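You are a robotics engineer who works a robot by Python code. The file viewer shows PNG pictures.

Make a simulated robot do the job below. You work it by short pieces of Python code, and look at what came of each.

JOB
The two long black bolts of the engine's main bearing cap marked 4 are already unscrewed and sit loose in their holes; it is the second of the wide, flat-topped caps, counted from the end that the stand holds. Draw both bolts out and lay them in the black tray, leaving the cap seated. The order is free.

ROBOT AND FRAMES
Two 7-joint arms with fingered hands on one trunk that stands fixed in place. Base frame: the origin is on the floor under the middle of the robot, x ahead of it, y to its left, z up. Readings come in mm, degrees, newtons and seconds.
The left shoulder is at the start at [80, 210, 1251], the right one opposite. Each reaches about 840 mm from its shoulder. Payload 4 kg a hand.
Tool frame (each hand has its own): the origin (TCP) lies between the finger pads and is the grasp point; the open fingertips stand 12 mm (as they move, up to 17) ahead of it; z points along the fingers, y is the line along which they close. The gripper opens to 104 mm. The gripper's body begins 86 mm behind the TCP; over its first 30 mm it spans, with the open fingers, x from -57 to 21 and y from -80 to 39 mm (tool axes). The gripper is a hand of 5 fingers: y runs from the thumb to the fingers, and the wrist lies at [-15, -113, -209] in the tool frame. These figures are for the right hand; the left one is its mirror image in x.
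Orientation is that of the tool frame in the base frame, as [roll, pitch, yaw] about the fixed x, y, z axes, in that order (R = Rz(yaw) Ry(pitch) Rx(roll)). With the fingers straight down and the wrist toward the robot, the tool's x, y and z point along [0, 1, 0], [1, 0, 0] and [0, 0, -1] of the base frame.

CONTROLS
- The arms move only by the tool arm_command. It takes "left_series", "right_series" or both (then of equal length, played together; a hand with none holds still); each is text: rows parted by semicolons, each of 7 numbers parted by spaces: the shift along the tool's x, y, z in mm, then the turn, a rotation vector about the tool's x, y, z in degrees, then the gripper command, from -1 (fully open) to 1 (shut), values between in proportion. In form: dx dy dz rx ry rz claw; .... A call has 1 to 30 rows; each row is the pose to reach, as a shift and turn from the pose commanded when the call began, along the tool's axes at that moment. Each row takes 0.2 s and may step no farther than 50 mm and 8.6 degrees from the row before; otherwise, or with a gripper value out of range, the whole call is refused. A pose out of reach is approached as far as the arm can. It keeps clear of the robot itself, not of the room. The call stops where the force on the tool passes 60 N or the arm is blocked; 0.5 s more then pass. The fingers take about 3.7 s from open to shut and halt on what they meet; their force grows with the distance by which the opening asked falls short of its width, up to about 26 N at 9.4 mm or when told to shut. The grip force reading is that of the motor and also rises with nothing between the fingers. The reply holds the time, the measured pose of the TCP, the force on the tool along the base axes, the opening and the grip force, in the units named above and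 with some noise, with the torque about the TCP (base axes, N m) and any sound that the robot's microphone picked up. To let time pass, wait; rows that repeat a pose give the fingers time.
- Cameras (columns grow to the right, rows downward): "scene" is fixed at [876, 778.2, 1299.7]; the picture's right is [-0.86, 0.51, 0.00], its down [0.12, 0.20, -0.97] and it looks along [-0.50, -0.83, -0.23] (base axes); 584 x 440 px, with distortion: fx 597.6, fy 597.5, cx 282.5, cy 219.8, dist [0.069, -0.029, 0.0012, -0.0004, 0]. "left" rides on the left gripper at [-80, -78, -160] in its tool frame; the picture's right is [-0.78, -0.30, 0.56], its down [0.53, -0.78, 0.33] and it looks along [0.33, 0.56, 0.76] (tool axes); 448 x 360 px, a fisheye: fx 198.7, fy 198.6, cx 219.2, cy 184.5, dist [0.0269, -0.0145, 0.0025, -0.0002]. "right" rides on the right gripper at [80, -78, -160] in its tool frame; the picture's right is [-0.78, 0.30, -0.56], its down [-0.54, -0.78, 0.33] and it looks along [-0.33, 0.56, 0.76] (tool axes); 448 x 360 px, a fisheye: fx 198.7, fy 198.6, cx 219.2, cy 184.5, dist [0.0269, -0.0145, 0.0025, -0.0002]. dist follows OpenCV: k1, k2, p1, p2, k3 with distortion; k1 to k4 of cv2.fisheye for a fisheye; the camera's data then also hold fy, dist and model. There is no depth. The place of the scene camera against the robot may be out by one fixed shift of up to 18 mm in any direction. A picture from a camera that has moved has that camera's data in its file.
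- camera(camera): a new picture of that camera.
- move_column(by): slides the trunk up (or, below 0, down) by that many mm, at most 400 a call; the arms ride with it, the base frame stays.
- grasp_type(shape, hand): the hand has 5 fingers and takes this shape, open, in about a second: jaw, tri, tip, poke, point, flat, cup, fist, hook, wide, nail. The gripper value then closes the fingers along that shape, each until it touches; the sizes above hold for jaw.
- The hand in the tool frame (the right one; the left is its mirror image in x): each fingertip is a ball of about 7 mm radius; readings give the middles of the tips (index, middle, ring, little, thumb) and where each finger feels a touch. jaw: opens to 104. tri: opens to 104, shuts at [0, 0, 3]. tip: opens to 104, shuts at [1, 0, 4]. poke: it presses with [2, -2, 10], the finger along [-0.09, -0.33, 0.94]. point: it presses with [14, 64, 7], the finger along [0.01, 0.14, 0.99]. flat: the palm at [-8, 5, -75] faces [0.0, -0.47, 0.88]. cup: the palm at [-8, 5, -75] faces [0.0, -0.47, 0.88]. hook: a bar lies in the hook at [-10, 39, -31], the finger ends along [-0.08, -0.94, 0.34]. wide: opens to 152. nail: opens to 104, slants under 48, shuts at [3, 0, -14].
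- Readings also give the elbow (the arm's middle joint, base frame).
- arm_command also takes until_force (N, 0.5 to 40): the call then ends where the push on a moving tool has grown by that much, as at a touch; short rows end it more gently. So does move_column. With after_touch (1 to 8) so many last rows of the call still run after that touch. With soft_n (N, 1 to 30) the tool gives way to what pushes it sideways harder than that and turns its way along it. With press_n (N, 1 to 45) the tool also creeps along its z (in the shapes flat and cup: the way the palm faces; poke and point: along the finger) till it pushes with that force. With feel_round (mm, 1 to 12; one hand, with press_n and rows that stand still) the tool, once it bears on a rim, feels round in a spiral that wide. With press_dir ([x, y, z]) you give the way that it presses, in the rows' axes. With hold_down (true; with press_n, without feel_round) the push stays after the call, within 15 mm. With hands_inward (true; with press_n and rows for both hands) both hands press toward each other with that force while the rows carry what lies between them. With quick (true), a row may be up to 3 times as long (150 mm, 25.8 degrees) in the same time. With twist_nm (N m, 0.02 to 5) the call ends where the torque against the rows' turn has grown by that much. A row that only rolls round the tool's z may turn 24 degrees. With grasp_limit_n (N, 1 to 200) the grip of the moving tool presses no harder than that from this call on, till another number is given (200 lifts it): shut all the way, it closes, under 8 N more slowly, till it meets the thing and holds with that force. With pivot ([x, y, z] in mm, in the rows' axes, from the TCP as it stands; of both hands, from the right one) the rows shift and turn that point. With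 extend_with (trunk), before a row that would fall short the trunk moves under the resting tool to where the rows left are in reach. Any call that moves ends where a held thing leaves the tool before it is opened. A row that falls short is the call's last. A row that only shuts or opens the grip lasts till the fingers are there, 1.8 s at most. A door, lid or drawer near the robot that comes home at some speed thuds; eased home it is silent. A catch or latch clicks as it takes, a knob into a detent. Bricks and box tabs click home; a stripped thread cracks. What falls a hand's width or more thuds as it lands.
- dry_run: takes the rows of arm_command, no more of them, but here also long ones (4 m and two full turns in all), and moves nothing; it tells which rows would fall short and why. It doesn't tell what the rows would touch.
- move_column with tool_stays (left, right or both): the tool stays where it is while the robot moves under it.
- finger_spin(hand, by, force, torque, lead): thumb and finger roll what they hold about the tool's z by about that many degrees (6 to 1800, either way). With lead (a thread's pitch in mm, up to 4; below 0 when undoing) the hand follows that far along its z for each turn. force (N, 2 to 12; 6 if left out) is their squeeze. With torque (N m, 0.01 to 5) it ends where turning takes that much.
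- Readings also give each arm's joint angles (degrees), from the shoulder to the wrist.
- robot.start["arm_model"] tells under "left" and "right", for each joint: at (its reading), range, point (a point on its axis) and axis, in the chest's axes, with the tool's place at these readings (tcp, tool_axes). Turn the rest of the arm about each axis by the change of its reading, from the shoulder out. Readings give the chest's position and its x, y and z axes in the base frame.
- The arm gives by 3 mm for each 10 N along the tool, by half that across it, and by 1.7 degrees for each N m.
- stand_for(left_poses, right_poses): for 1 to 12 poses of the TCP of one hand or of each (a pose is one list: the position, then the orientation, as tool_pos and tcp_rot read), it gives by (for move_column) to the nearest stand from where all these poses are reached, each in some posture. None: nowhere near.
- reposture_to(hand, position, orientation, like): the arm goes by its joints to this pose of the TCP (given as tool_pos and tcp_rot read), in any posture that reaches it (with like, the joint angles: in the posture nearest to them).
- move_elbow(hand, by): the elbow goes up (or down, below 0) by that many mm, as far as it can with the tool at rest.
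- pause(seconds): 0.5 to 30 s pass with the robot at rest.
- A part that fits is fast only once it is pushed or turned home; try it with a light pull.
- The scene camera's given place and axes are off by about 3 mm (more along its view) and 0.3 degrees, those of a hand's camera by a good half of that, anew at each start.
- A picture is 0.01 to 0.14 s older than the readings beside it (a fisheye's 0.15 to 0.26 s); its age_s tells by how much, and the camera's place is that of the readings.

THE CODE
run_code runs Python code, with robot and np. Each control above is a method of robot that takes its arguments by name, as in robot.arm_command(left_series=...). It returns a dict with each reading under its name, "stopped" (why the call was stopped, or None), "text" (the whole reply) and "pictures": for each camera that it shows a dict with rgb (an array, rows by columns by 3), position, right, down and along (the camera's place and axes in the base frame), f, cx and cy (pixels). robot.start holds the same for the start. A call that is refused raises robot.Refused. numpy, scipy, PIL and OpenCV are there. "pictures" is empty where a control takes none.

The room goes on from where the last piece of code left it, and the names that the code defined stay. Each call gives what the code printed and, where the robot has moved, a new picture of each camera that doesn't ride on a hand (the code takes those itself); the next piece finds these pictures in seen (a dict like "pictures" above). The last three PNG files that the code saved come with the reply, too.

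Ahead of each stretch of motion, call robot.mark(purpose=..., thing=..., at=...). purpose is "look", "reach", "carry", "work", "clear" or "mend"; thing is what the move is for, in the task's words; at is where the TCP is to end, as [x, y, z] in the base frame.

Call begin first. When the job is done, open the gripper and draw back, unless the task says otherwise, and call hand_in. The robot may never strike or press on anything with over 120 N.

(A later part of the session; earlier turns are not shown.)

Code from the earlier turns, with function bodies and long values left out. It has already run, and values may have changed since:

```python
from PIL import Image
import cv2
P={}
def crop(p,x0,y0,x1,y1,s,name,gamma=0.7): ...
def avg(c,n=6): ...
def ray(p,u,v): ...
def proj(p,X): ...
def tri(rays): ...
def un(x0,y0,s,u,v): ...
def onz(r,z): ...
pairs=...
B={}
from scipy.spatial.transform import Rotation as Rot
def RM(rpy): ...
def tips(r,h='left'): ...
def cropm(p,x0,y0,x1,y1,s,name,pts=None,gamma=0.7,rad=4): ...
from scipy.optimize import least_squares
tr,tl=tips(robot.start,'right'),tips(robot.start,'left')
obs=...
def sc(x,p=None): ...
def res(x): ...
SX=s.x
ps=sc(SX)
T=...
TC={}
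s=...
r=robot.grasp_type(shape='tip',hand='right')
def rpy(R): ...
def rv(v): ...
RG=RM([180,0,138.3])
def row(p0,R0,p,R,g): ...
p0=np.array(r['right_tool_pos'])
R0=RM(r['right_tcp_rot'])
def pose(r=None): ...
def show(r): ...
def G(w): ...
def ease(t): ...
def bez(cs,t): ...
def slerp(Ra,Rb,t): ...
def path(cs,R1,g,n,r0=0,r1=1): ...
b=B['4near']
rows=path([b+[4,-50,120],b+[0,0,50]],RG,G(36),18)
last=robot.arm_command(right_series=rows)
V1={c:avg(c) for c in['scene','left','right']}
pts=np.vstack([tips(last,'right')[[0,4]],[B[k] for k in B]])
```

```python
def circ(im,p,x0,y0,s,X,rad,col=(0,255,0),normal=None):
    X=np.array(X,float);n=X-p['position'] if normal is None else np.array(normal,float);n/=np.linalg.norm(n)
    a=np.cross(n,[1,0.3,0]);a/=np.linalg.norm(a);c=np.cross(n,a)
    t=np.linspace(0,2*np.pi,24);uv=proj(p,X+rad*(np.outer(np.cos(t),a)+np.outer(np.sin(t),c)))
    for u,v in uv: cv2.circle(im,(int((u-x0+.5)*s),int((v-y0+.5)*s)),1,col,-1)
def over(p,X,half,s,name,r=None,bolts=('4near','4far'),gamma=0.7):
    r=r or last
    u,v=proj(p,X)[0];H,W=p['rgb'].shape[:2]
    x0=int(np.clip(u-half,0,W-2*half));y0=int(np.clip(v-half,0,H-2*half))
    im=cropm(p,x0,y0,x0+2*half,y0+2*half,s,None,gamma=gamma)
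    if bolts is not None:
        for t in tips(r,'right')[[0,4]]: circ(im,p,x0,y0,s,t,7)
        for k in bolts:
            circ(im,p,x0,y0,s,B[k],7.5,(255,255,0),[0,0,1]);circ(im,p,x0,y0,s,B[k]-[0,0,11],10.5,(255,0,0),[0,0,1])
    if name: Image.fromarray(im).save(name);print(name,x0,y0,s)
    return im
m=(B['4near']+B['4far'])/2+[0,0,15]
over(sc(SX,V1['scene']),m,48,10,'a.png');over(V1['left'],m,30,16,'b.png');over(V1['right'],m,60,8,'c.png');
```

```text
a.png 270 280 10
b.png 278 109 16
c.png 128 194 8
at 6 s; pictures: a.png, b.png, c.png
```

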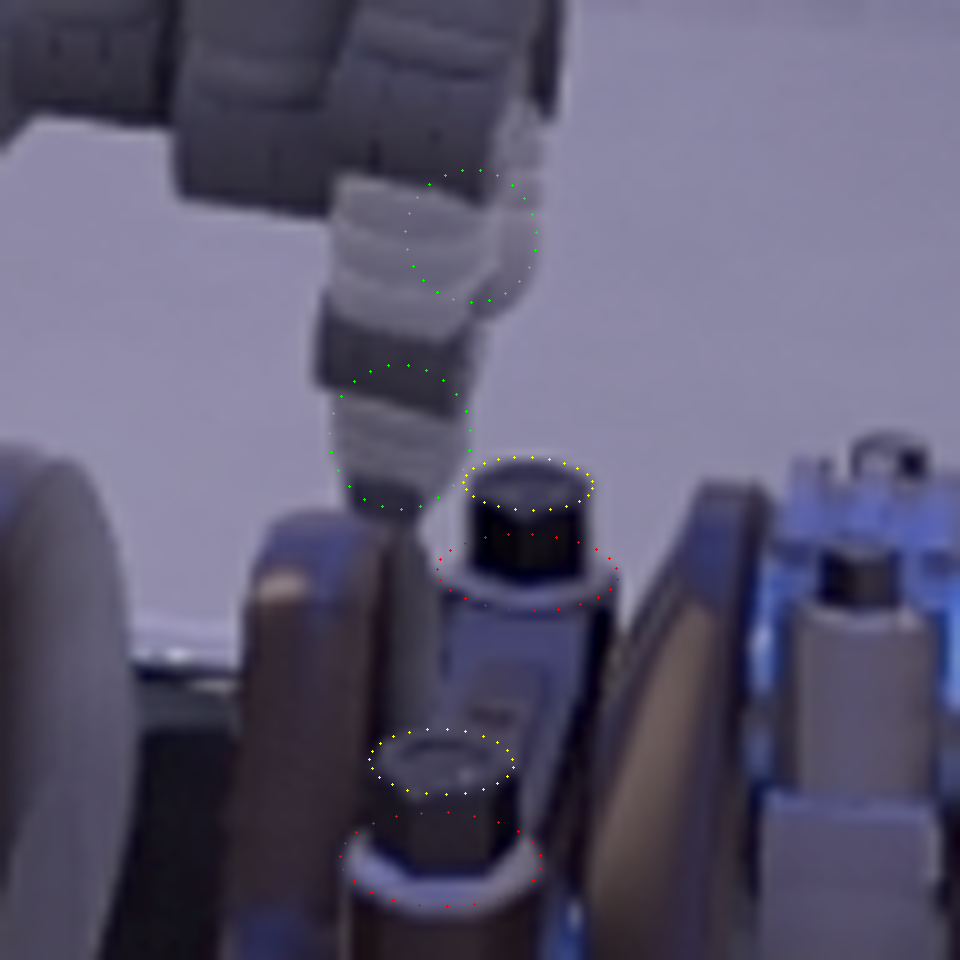

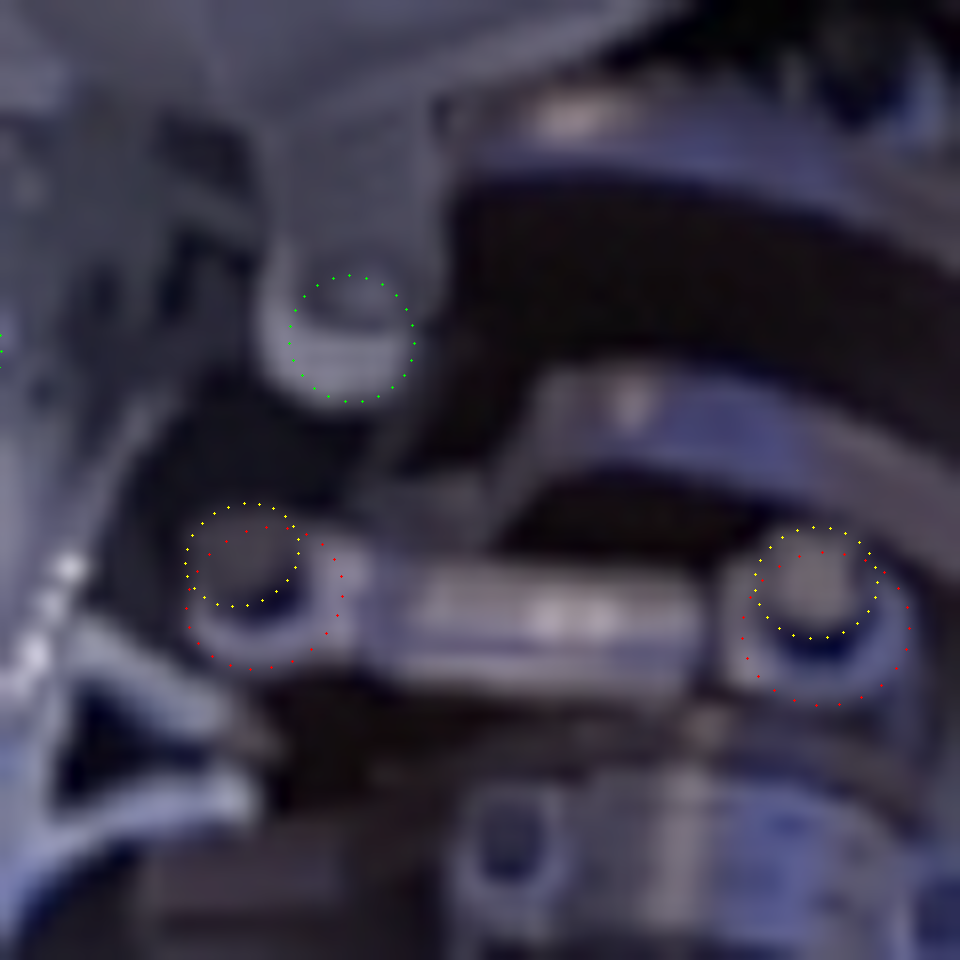

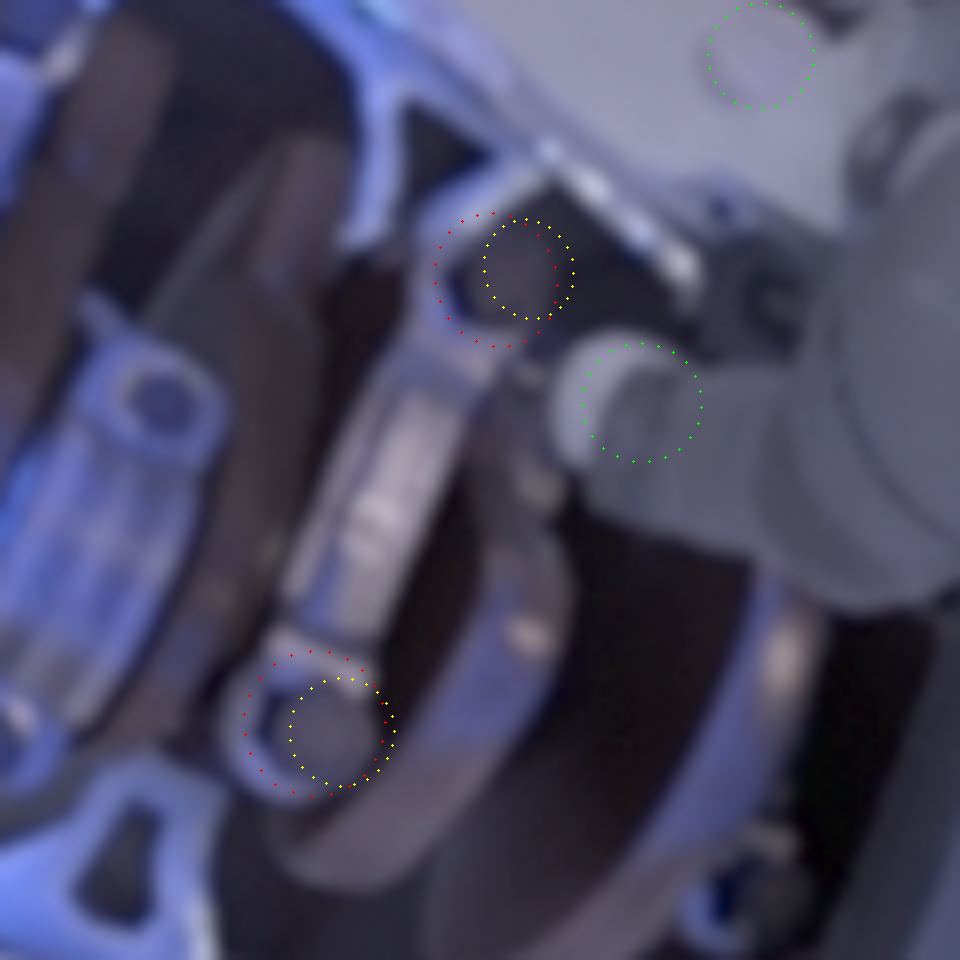

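```python
ex=RG[:,0];ey=RG[:,1]
tgt=B['4near']+0.5*ex;tgt[2]=1010.0
last=robot.arm_command(right_series=path([tgt],RG,G(26),8),until_force=3);show(last)
def views(X,bolts=('4near','4far')):
    V={c:avg(c,4) for c in['scene','left','right']};V['scene']=sc(SX,V['scene'])
    over(V['scene'],X,48,10,'a.png',bolts=bolts);over(V['left'],X,30,16,'b.png',bolts=bolts);over(V['right'],X,48,10,'c.png',bolts=bolts)
    return V
V2=views(B['4near'])
```

```text
time: 8.1
right_tool_pos: [560.8, 297.5, 1011.9]
right_tcp_rot: [-179.9, 0.0, 138.5]
right_contact_force: [0.0, -0.6, -0.5]
right_ft_torque: [-0.01, 0.02, 0.0]
right_gripper_width: 22.3
right_gripper_force: 0.0
right_shape: tip
right_fingertips: [[0.3, 19.9, 4.4], [-8.7, -4.0, -47.0], [-25.2, -7.3, -54.6], [-37.0, -7.3, -61.3], [0.1, -20.9, 2.9]]
right_joint angles: [-41.6, 77.5, -17.5, 20.4, 17.7, -59.8, -0.8]
right_elbow: [299.2, -25.4, 1167.9]
right joints allow a turn about the tool's z of: [30.0, -20.0]
a.png 265 307 10
b.png 262 113 16
c.png 169 172 10
at 8 s; pictures: scene, a.png, b.png, c.png
```

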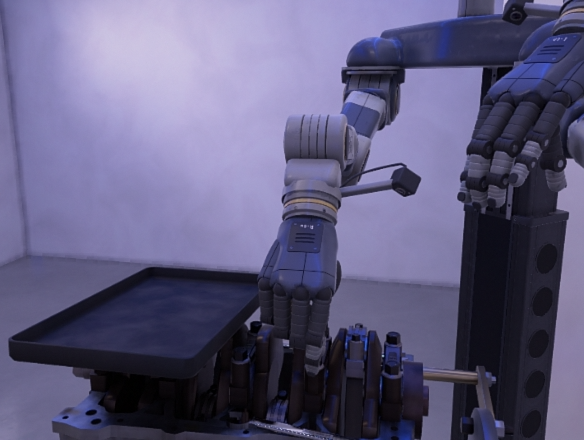

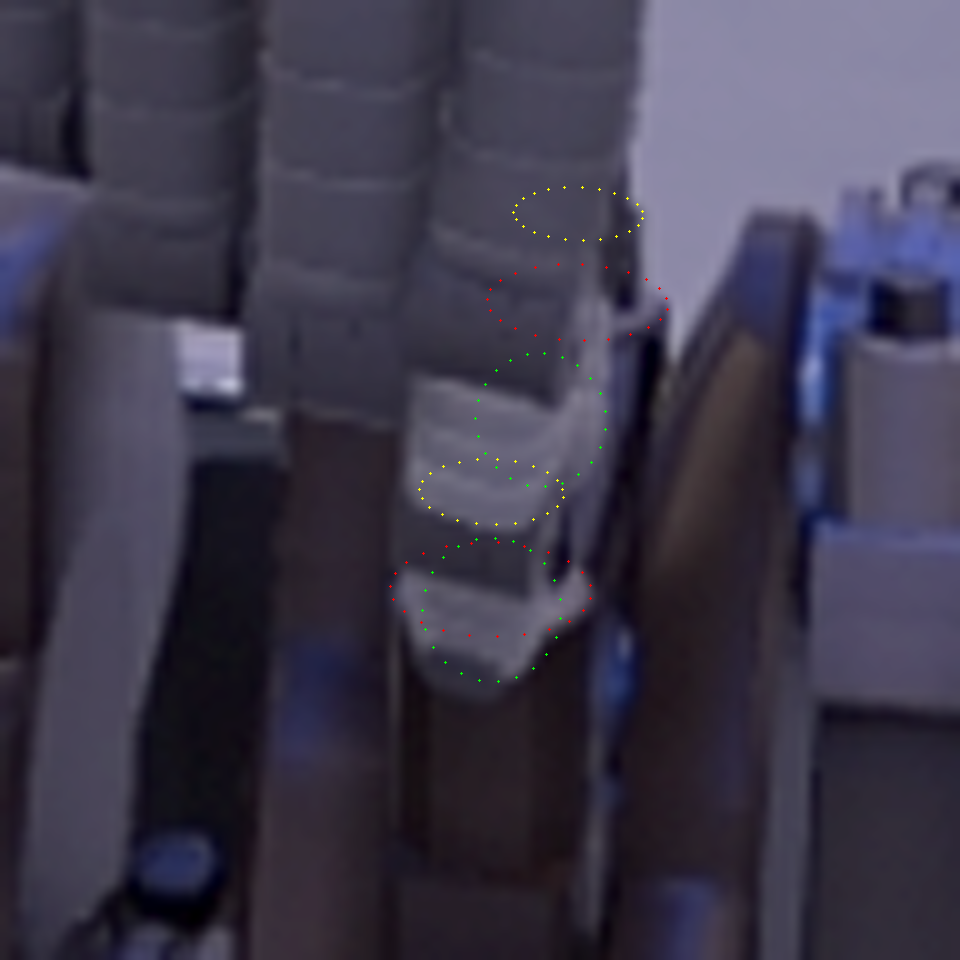

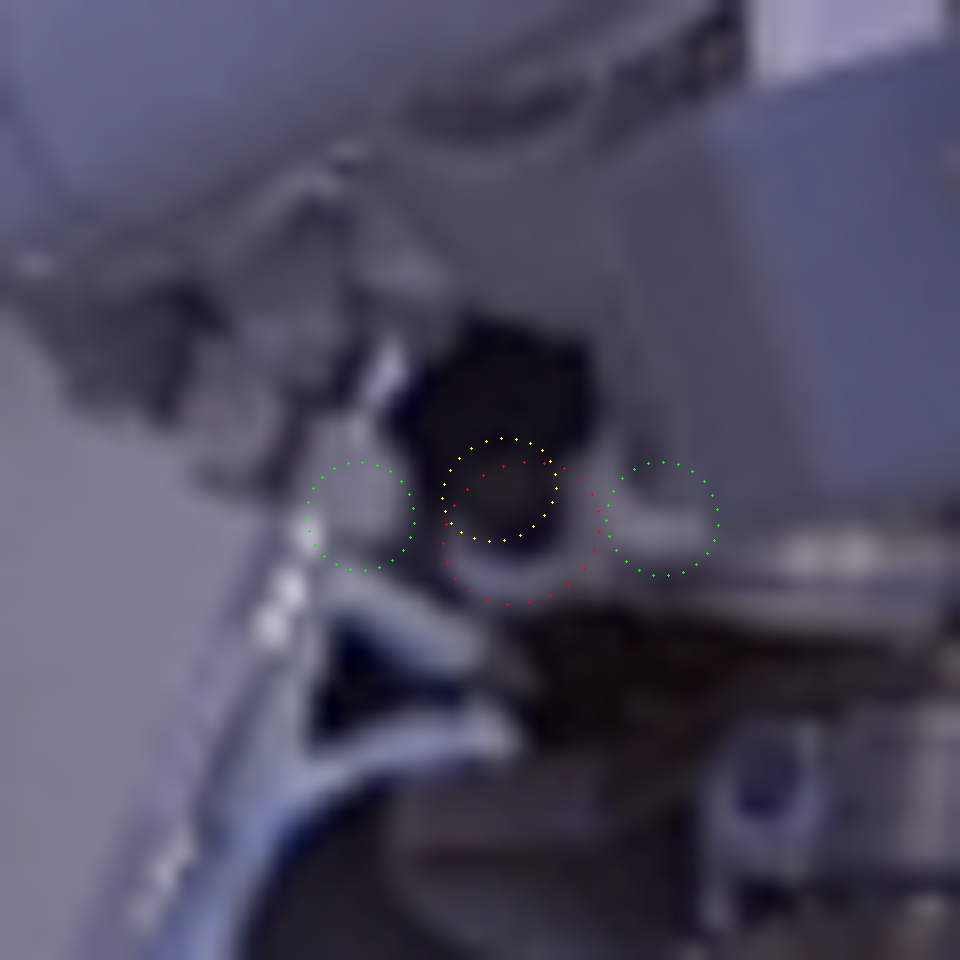

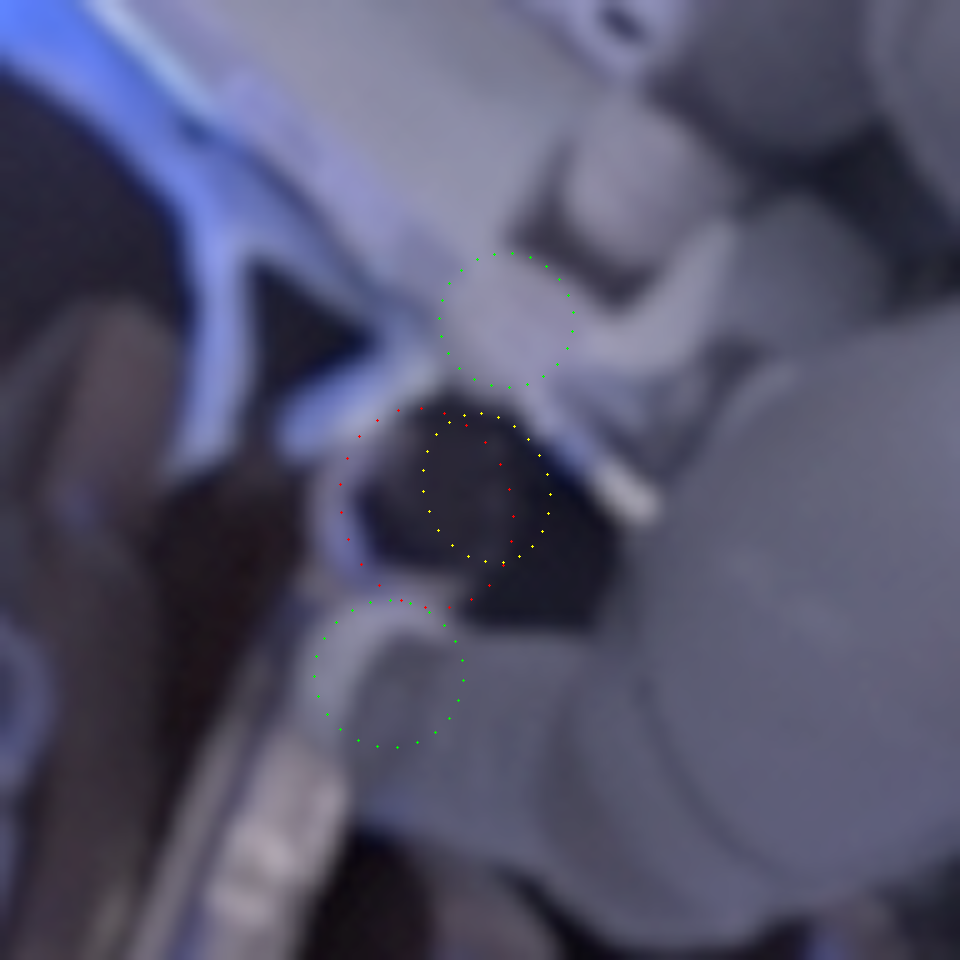

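```python
g=G(26)
last=robot.arm_command(right_series=f'-1.3 0 1.3 0 0 0 {g:.3f};-1.3 0 1.3 0 0 0 1;-1.3 0 1.3 0 0 0 1',grasp_limit_n=16);show(last)
V3=views(B['4near'])
```

```text
time: 9.8
right_tool_pos: [562.7, 297.0, 1010.5]
right_tcp_rot: [180.0, 0.0, 138.5]
right_contact_force: [0.1, 1.1, 0.1]
right_mean force: [-0.19, 0.06, 0.2]
right_ft_torque: [-0.01, -0.02, -0.01]
right_gripper_width: 8.8
right_gripper_force: 15.7
right_shape: tip
right_fingertips: [[0.4, 10.8, 3.8], [-7.4, -4.5, -54.1], [-25.8, -6.6, -60.8], [-35.4, -6.7, -67.1], [0.3, -12.5, 3.2]]
right_touch: [[-0.3, 8.3, 3.5], -, -, -, [1.0, -6.8, 3.1]]
right_joint angles: [-41.5, 77.1, -17.5, 20.7, 17.7, -59.7, -0.9]
right_elbow: [301.6, -23.7, 1164.4]
right joints allow a turn about the tool's z of: [30.0, -20.0]
a.png 265 307 10
b.png 262 113 16
c.png 169 172 10
at 10 s; pictures: scene, a.png, b.png, c.png
```

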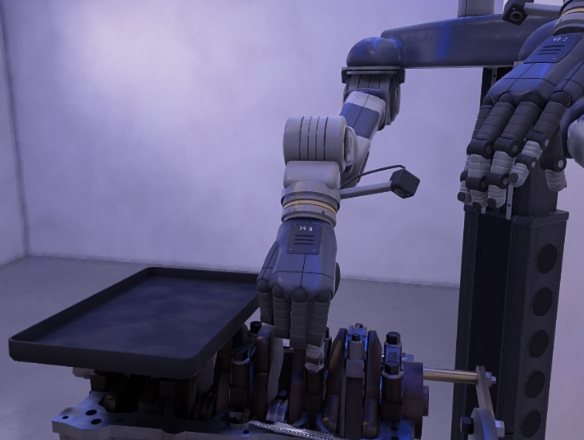

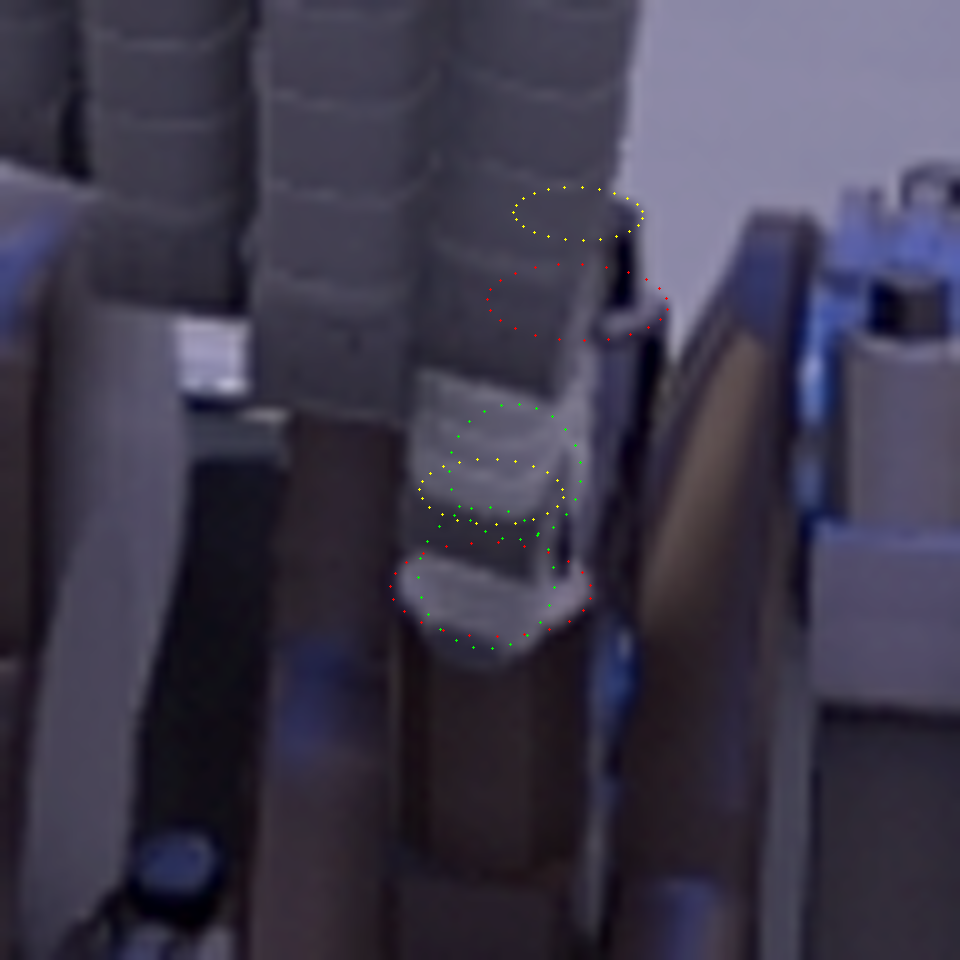

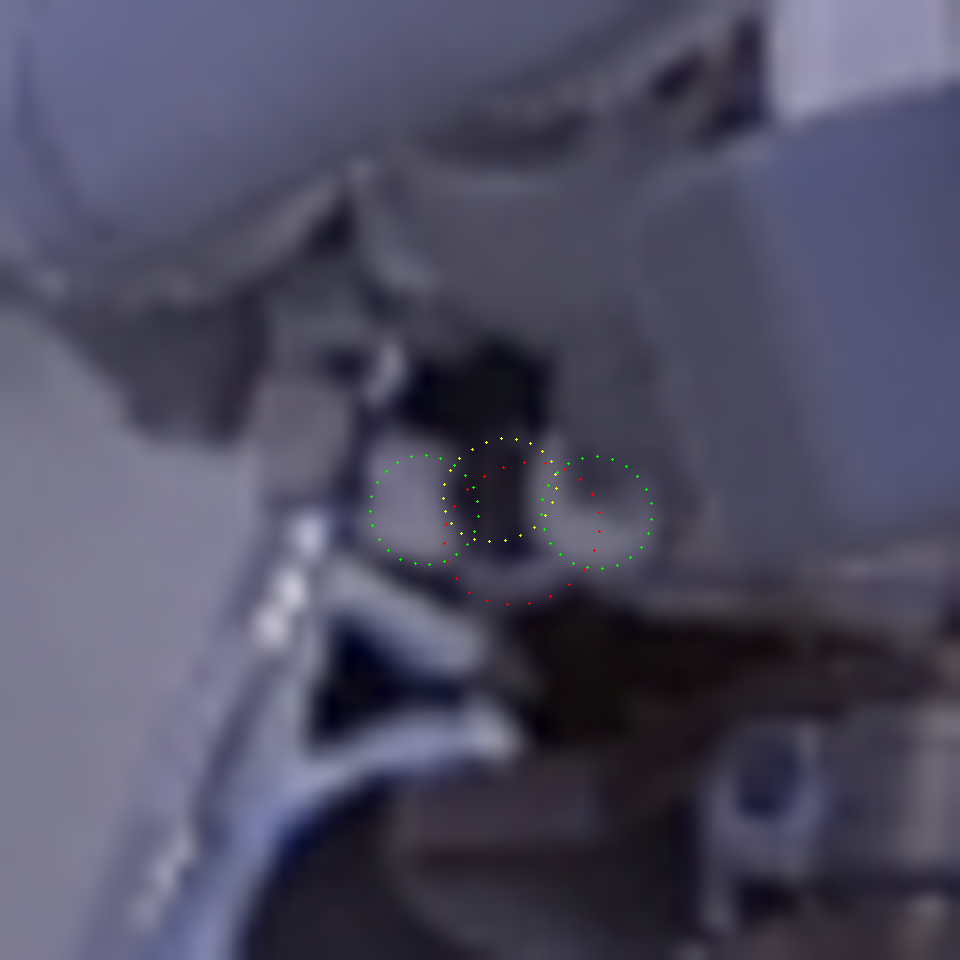

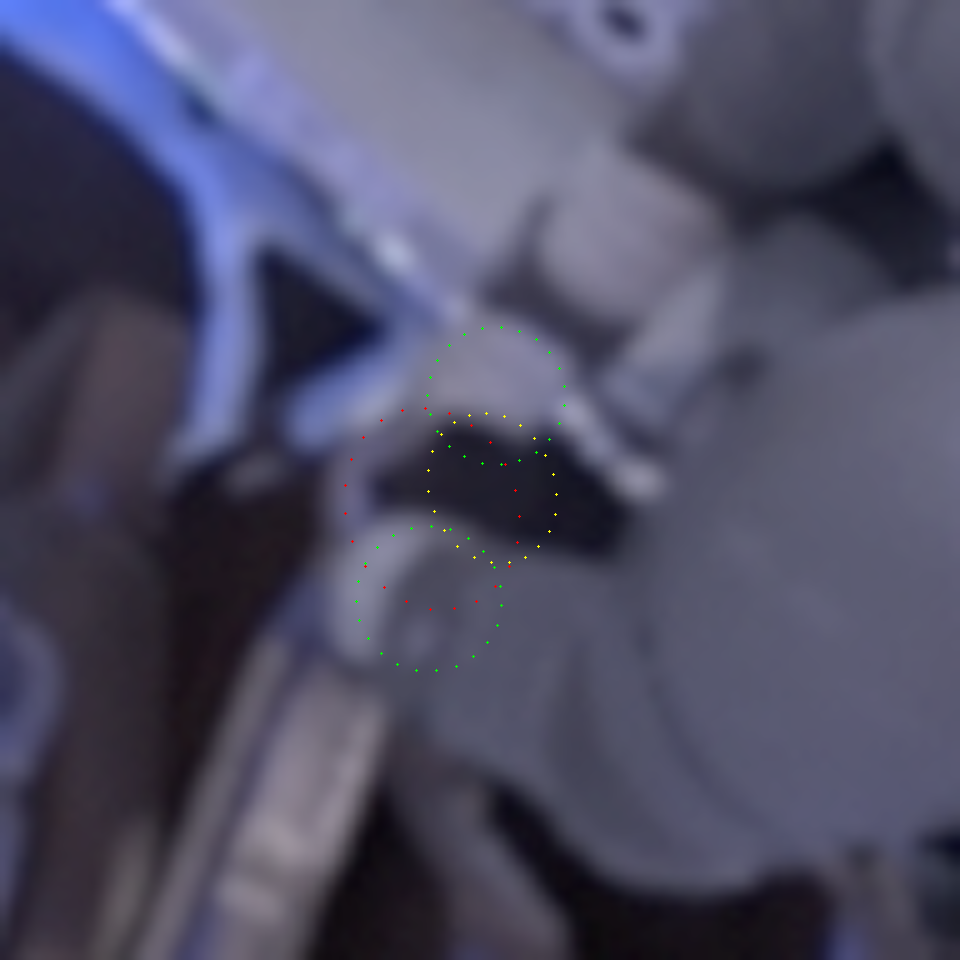

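```python
robot.mark(purpose='work',thing='first long black bolt of main bearing cap 4',at=[563,297,1136])
def lift(h,n): return ';'.join(f'0 0 {-h*ease(i/n):.2f} 0 0 0 1' for i in range(1,n+1))
last=robot.arm_command(right_series=lift(125,12),until_force=6);show(last)
V4={c:avg(c,4) for c in['scene','left','right']};V4['scene']=sc(SX,V4['scene'])
p0,R0=pose()
pts=[p0+R0@[0,0,z] for z in range(0,140,10)]
cropm(V4['scene'],240,220,400,420,5,'a.png',pts,rad=2);over(V4['left'],B['4near']+[0,0,60],60,8,'b.png',bolts=None);over(V4['right'],B['4near']+[0,0,60],60,8,'c.png',bolts=None);
```

```text
time: 11.6
right_tool_pos: [560.7, 296.3, 1027.7]
right_tcp_rot: [180.0, 0.0, 138.5]
right_contact_force: [-1.1, -1.0, 0.4]
right_ft_torque: [-0.01, -0.01, 0.0]
right_gripper_width: 7.2
right_gripper_force: 15.7
right_shape: tip
right_fingertips: [[0.4, 10.8, 3.8], [-7.9, -3.1, -58.8], [-24.5, -5.1, -65.0], [-37.1, -5.7, -69.3], [0.3, -12.5, 3.2]]
right_touch: [[1.3, 7.0, 3.7], -, -, -, [-0.2, -7.4, 3.3]]
right_joint angles: [-41.4, 78.7, -17.3, 21.1, 17.7, -61.6, -0.8]
right_elbow: [302.6, -23.1, 1174.8]
right joints allow a turn about the tool's z of: [40.0, -20.0]
stopped in row 4 (right hand): the force on the tool changed by as much as was asked; the commanded pose now lies on the row's line, as far along as the tool got
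b.png 223 66 8
c.png 186 151 8
at 12 s; pictures: scene, a.png, b.png, c.png
```

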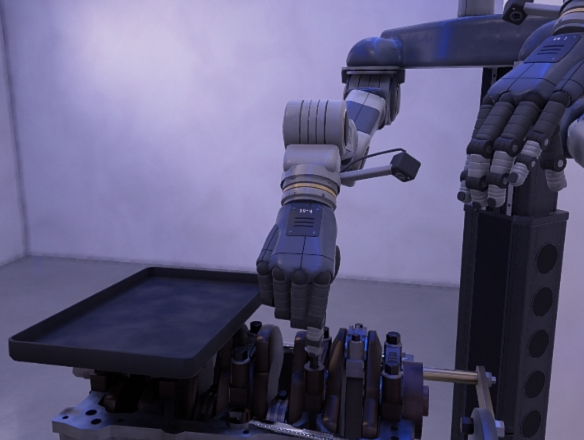

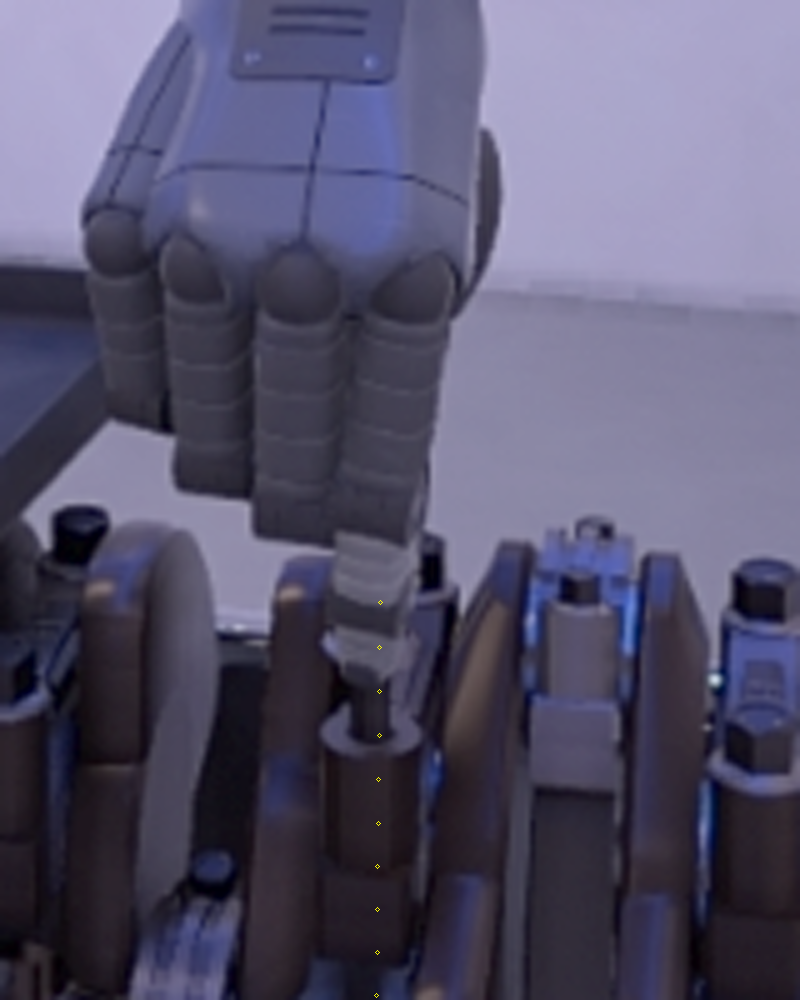

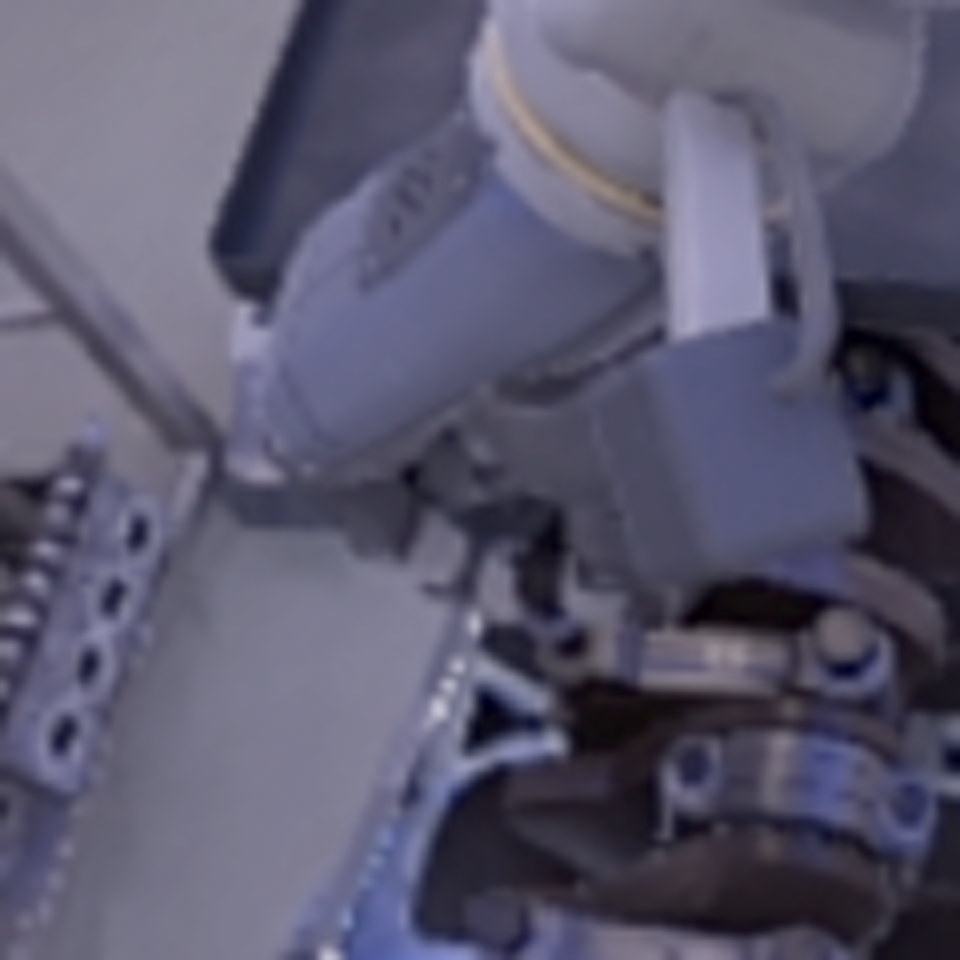

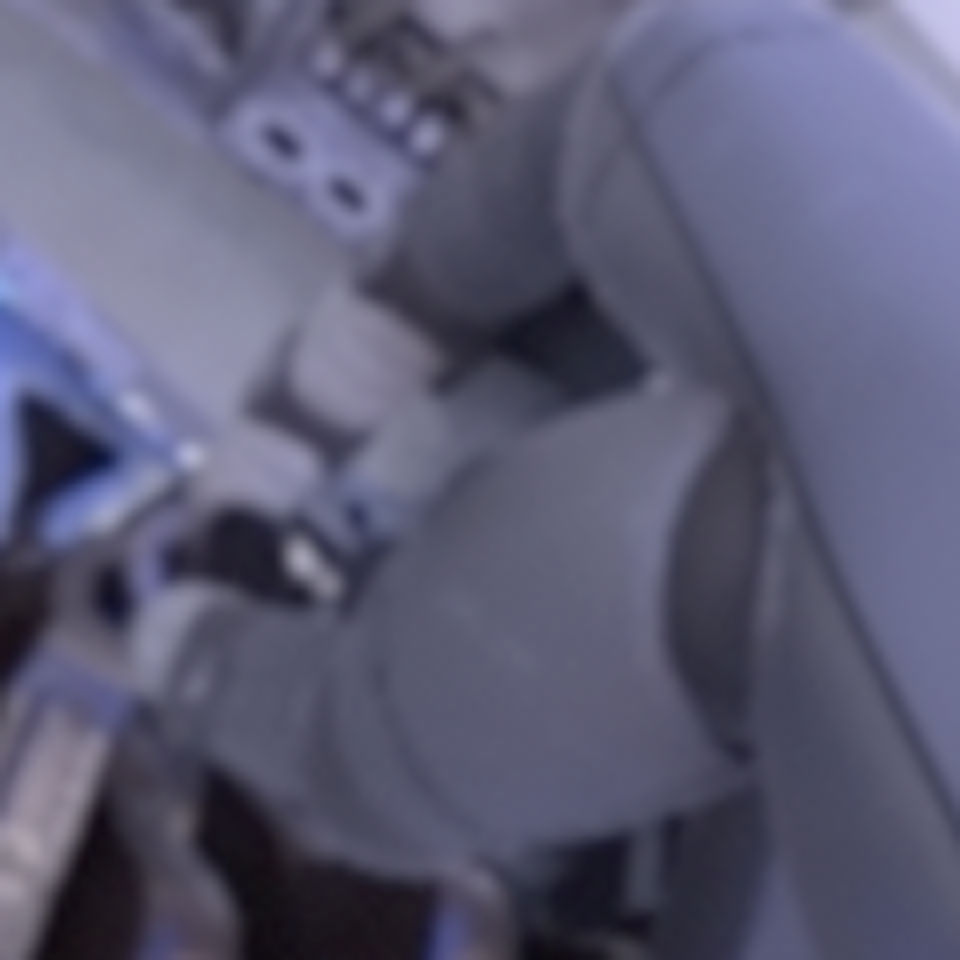

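```python
rows=';'.join(f'{-0.7*min(1,i/2):.2f} {0.3*min(1,i/2):.2f} {-108*ease(i/11):.2f} 0 0 0 1' for i in range(1,12))
last=robot.arm_command(right_series=rows,until_force=11);show(last)
def look2():
    V4={c:avg(c,4) for c in['scene','left','right']};V4['scene']=sc(SX,V4['scene'])
    p0,R0=pose()
    pts=[p0+R0@[0,0,z] for z in range(0,140,10)]
    cropm(V4['scene'],240,220,400,420,5,'a.png',pts,rad=2);over(V4['left'],p0-[0,0,60],60,8,'b.png',bolts=None);over(V4['right'],p0-[0,0,60],60,8,'c.png',bolts=None);return V4
V4=look2()
```

```text
time: 16.5
right_tool_pos: [563.4, 295.9, 1136.9]
right_tcp_rot: [180.0, 0.0, 138.5]
right_contact_force: [-0.3, -0.1, -0.7]
right_ft_torque: [-0.03, -0.01, 0.03]
right_gripper_width: 7.9
right_gripper_force: 16.4
right_shape: tip
right_fingertips: [[0.9, 10.6, 4.3], [-7.9, -3.1, -58.8], [-24.6, -4.7, -65.2], [-37.1, -5.7, -69.3], [0.3, -13.0, 2.9]]
right_touch: [[0.1, 7.6, 3.6], -, -, -, [0.5, -8.4, 2.6]]
right_joint angles: [-42.4, 92.7, -16.1, 13.9, 18.1, -68.9, -2.0]
right_elbow: [303.5, -8.8, 1245.5]
right joints allow a turn about the tool's z of: [30.0, -10.0]
b.png 222 64 8
c.png 129 168 8
at 17 s; pictures: scene, a.png, b.png, c.png
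```

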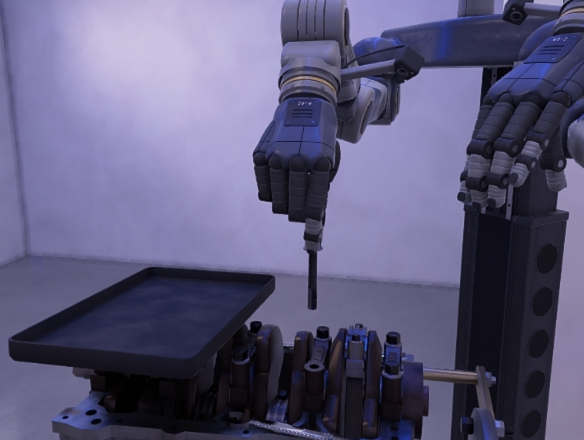

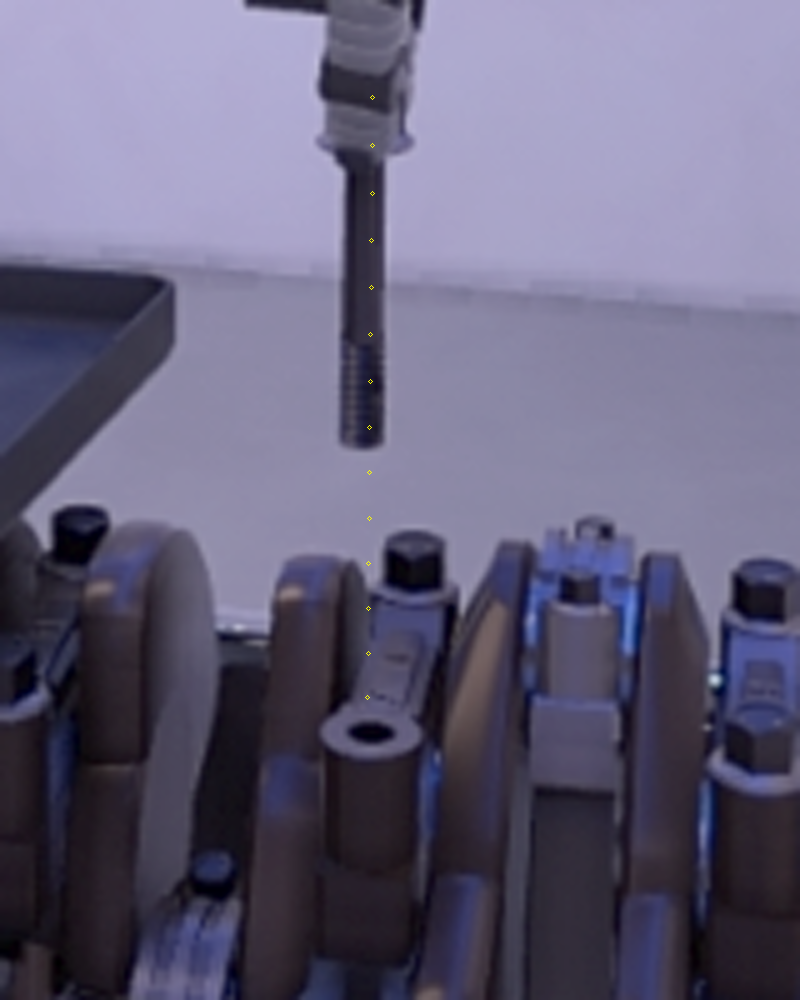

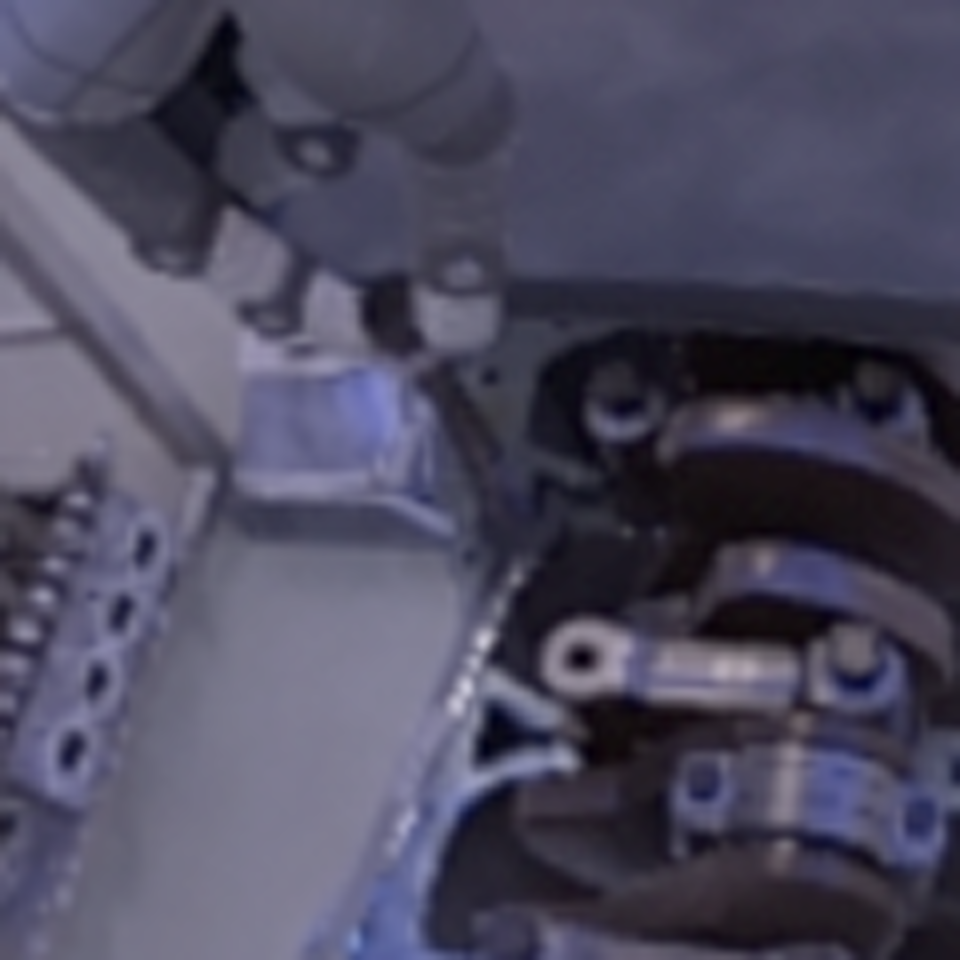

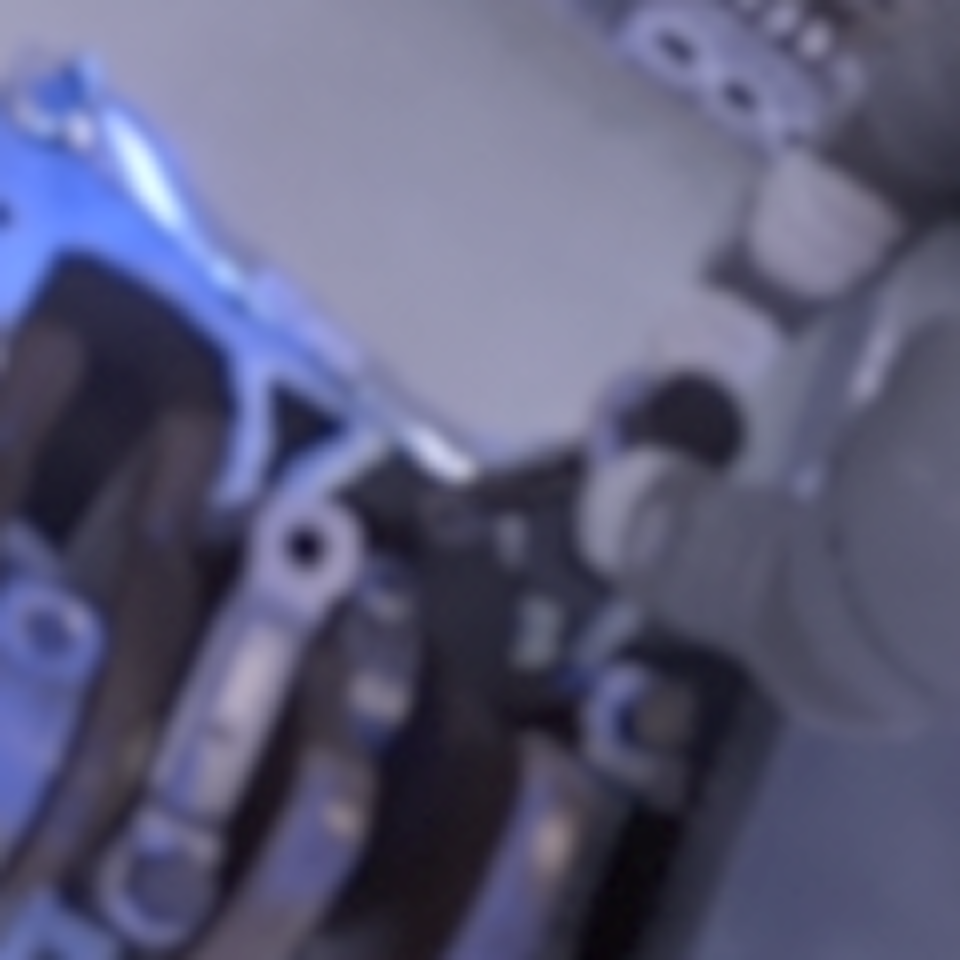

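```python
C=np.mean(list(TC.values()),0)
tu=(TC['A']+TC['D']-TC['B']-TC['C']);tu/=np.linalg.norm(tu)
tv=(TC['A']+TC['B']-TC['C']-TC['D']);tv-=tu*(tv@tu);tv/=np.linalg.norm(tv)
tn=np.cross(tv,tu);F=C-17.5*tn
print(F,tu*100,tv*100,tn*100)
def Rlay(a):
    a=np.radians(a);z=np.cos(a)*tu-np.sin(a)*tn;return np.stack([np.cross(tv,z),tv,z],1)
def TP(u,v,h): return F+u*tu+v*tv+h*tn
RL=Rlay(38)
pre=TP(25-58,-24,66);print(pre,rpy(RL))
p0,R0=pose()
rows=path([np.array([*(0.25*p0+0.75*pre)[:2],1145])  ,pre],RL,1,22)
print(robot.dry_run(right_series=rows)['text'])
A=np.array([[float(x) for x in r.split()] for r in rows.split(';')])
print(np.linalg.norm(np.diff(A[:,3:6],axis=0),axis=1).max())
for a in A[::2]:
    R=R0@rv(a[3:6]);p=p0+R0@a[:3];print(p,'tip',p+R@[0,0,74],'cam',p+R@[80,-78,-160],'wrist',p+R@[-15,-113,-209])
```

```text
[ 668.6  145.  1024.7] [70.1 71.   6.9] [ 71.2 -70.2  -0.7] [-4.3 -5.4 99.8]
[ 625.5  134.8 1088.4] [np.float64(-179.28378066510825), np.float64(-55.94657966673316), np.float64(44.80761590277691)]
every row is in reach
right fingertips at the last pose, as now bent (base frame): [[634.0, 130.0, 1086.0], [585.0, 99.0, 1113.0], [573.0, 88.0, 1103.0], [564.0, 83.0, 1095.0], [617.0, 145.0, 1085.0]]
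7.170181308725741
[ 564.   294.4 1137. ] tip [ 563.9  294.9 1063. ] cam [ 452.4  289.  1297. ] wrist [ 499.5  199.1 1345.4]
[ 568.   283.9 1137.6] tip [ 568.   287.9 1063.7] cam [ 456.4  278.1 1297.5] wrist [ 497.5  183.  1341.3]
[ 575.1  265.5 1137.9] tip [ 575.7  276.  1064.7] cam [ 463.3  259.1 1297.7] wrist [ 492.7  156.4 1332.8]
[ 583.9  242.7 1137.1] tip [ 586.5  261.4 1065.5] cam [ 471.8  235.6 1296.6] wrist [ 484.2  126.1 1319.1]
[ 593.3  218.4 1134.2] tip [ 599.8  245.8 1065.8] cam [ 480.6  210.6 1293.3] wrist [ 472.4   98.6 1300.7]
[ 602.2  195.2 1128.8] tip [ 614.7  230.5 1065. ] cam [ 488.9  186.8 1287.5] wrist [ 458.5   78.8 1278.7]
[ 610.   175.  1121.1] tip [ 629.8  215.9 1062.7] cam [ 495.9  166.2 1279.2] wrist [ 444.8   68.8 1255.6]
[ 616.3  158.7 1111.8] tip [ 643.8  202.9 1059.1] cam [ 501.4  149.8 1269.3] wrist [ 433.2   67.7 1233.7]
[ 620.9  146.8 1102.2] tip [ 655.3  191.9 1054.6] cam [ 505.3  138.  1259.2] wrist [ 425.1   72.4 1215.3]
[ 623.9  139.1 1094. ] tip [ 663.5  183.7 1050.2] cam [ 507.8  130.4 1250.6] wrist [ 420.4   79.  1202. ]
[ 625.3  135.3 1089.1] tip [ 667.8  179.3 1047.4] cam [ 509.   126.8 1245.5] wrist [ 418.3   83.7 1194.7]
at 17 s; pictures: scene
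```

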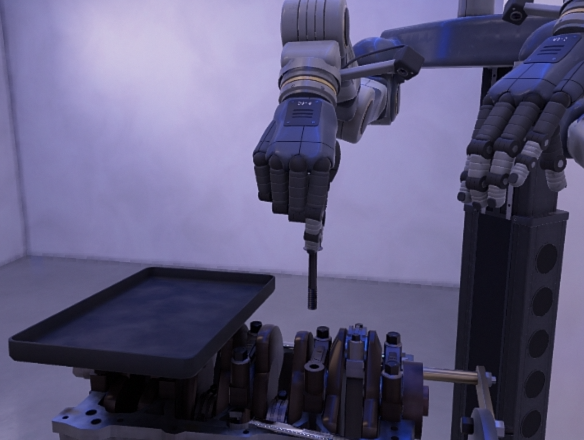

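```python
robot.mark(purpose='carry',thing='first long black bolt to the black tray',at=[float(x) for x in TP(-46,-24,17).round()])
last=robot.arm_command(right_series=rows);show(last)
def look3():
    V={c:avg(c,4) for c in['scene','left','right']};V['scene']=sc(SX,V['scene'])
    p0,R0=pose()
    pts=[p0+R0@[0,0,z] for z in (0,74)]
    cropm(V['scene'],0,190,300,400,4,'a.png',pts,rad=2);over(V['left'],F+[0,0,30],60,8,'b.png',bolts=None);over(V['right'],F,80,6,'c.png',bolts=None);return V
V5=look3()
```

```text
time: 21.8
right_tool_pos: [624.2, 135.1, 1087.5]
right_tcp_rot: [-179.1, -56.0, 44.4]
right_contact_force: [0.3, -0.1, -1.0]
right_ft_torque: [0.02, 0.03, 0.05]
right_gripper_width: 7.9
right_gripper_force: 15.8
right_shape: tip
right_fingertips: [[0.9, 10.6, 4.3], [-7.9, -3.1, -58.8], [-24.6, -4.7, -65.2], [-37.1, -5.7, -69.3], [0.3, -13.0, 2.9]]
right_touch: [[1.4, 7.1, 4.2], -, -, -, [-0.3, -7.8, 3.2]]
right_joint angles: [-38.8, 44.6, -3.9, 76.1, -34.7, -69.0, 104.8]
right_elbow: [232.7, -88.1, 1026.0]
right joints allow a turn about the tool's z of: [130.0, -260.0]
b.png 254 5 8
c.png 131 144 6
at 22 s; pictures: scene, a.png, b.png, c.png
```

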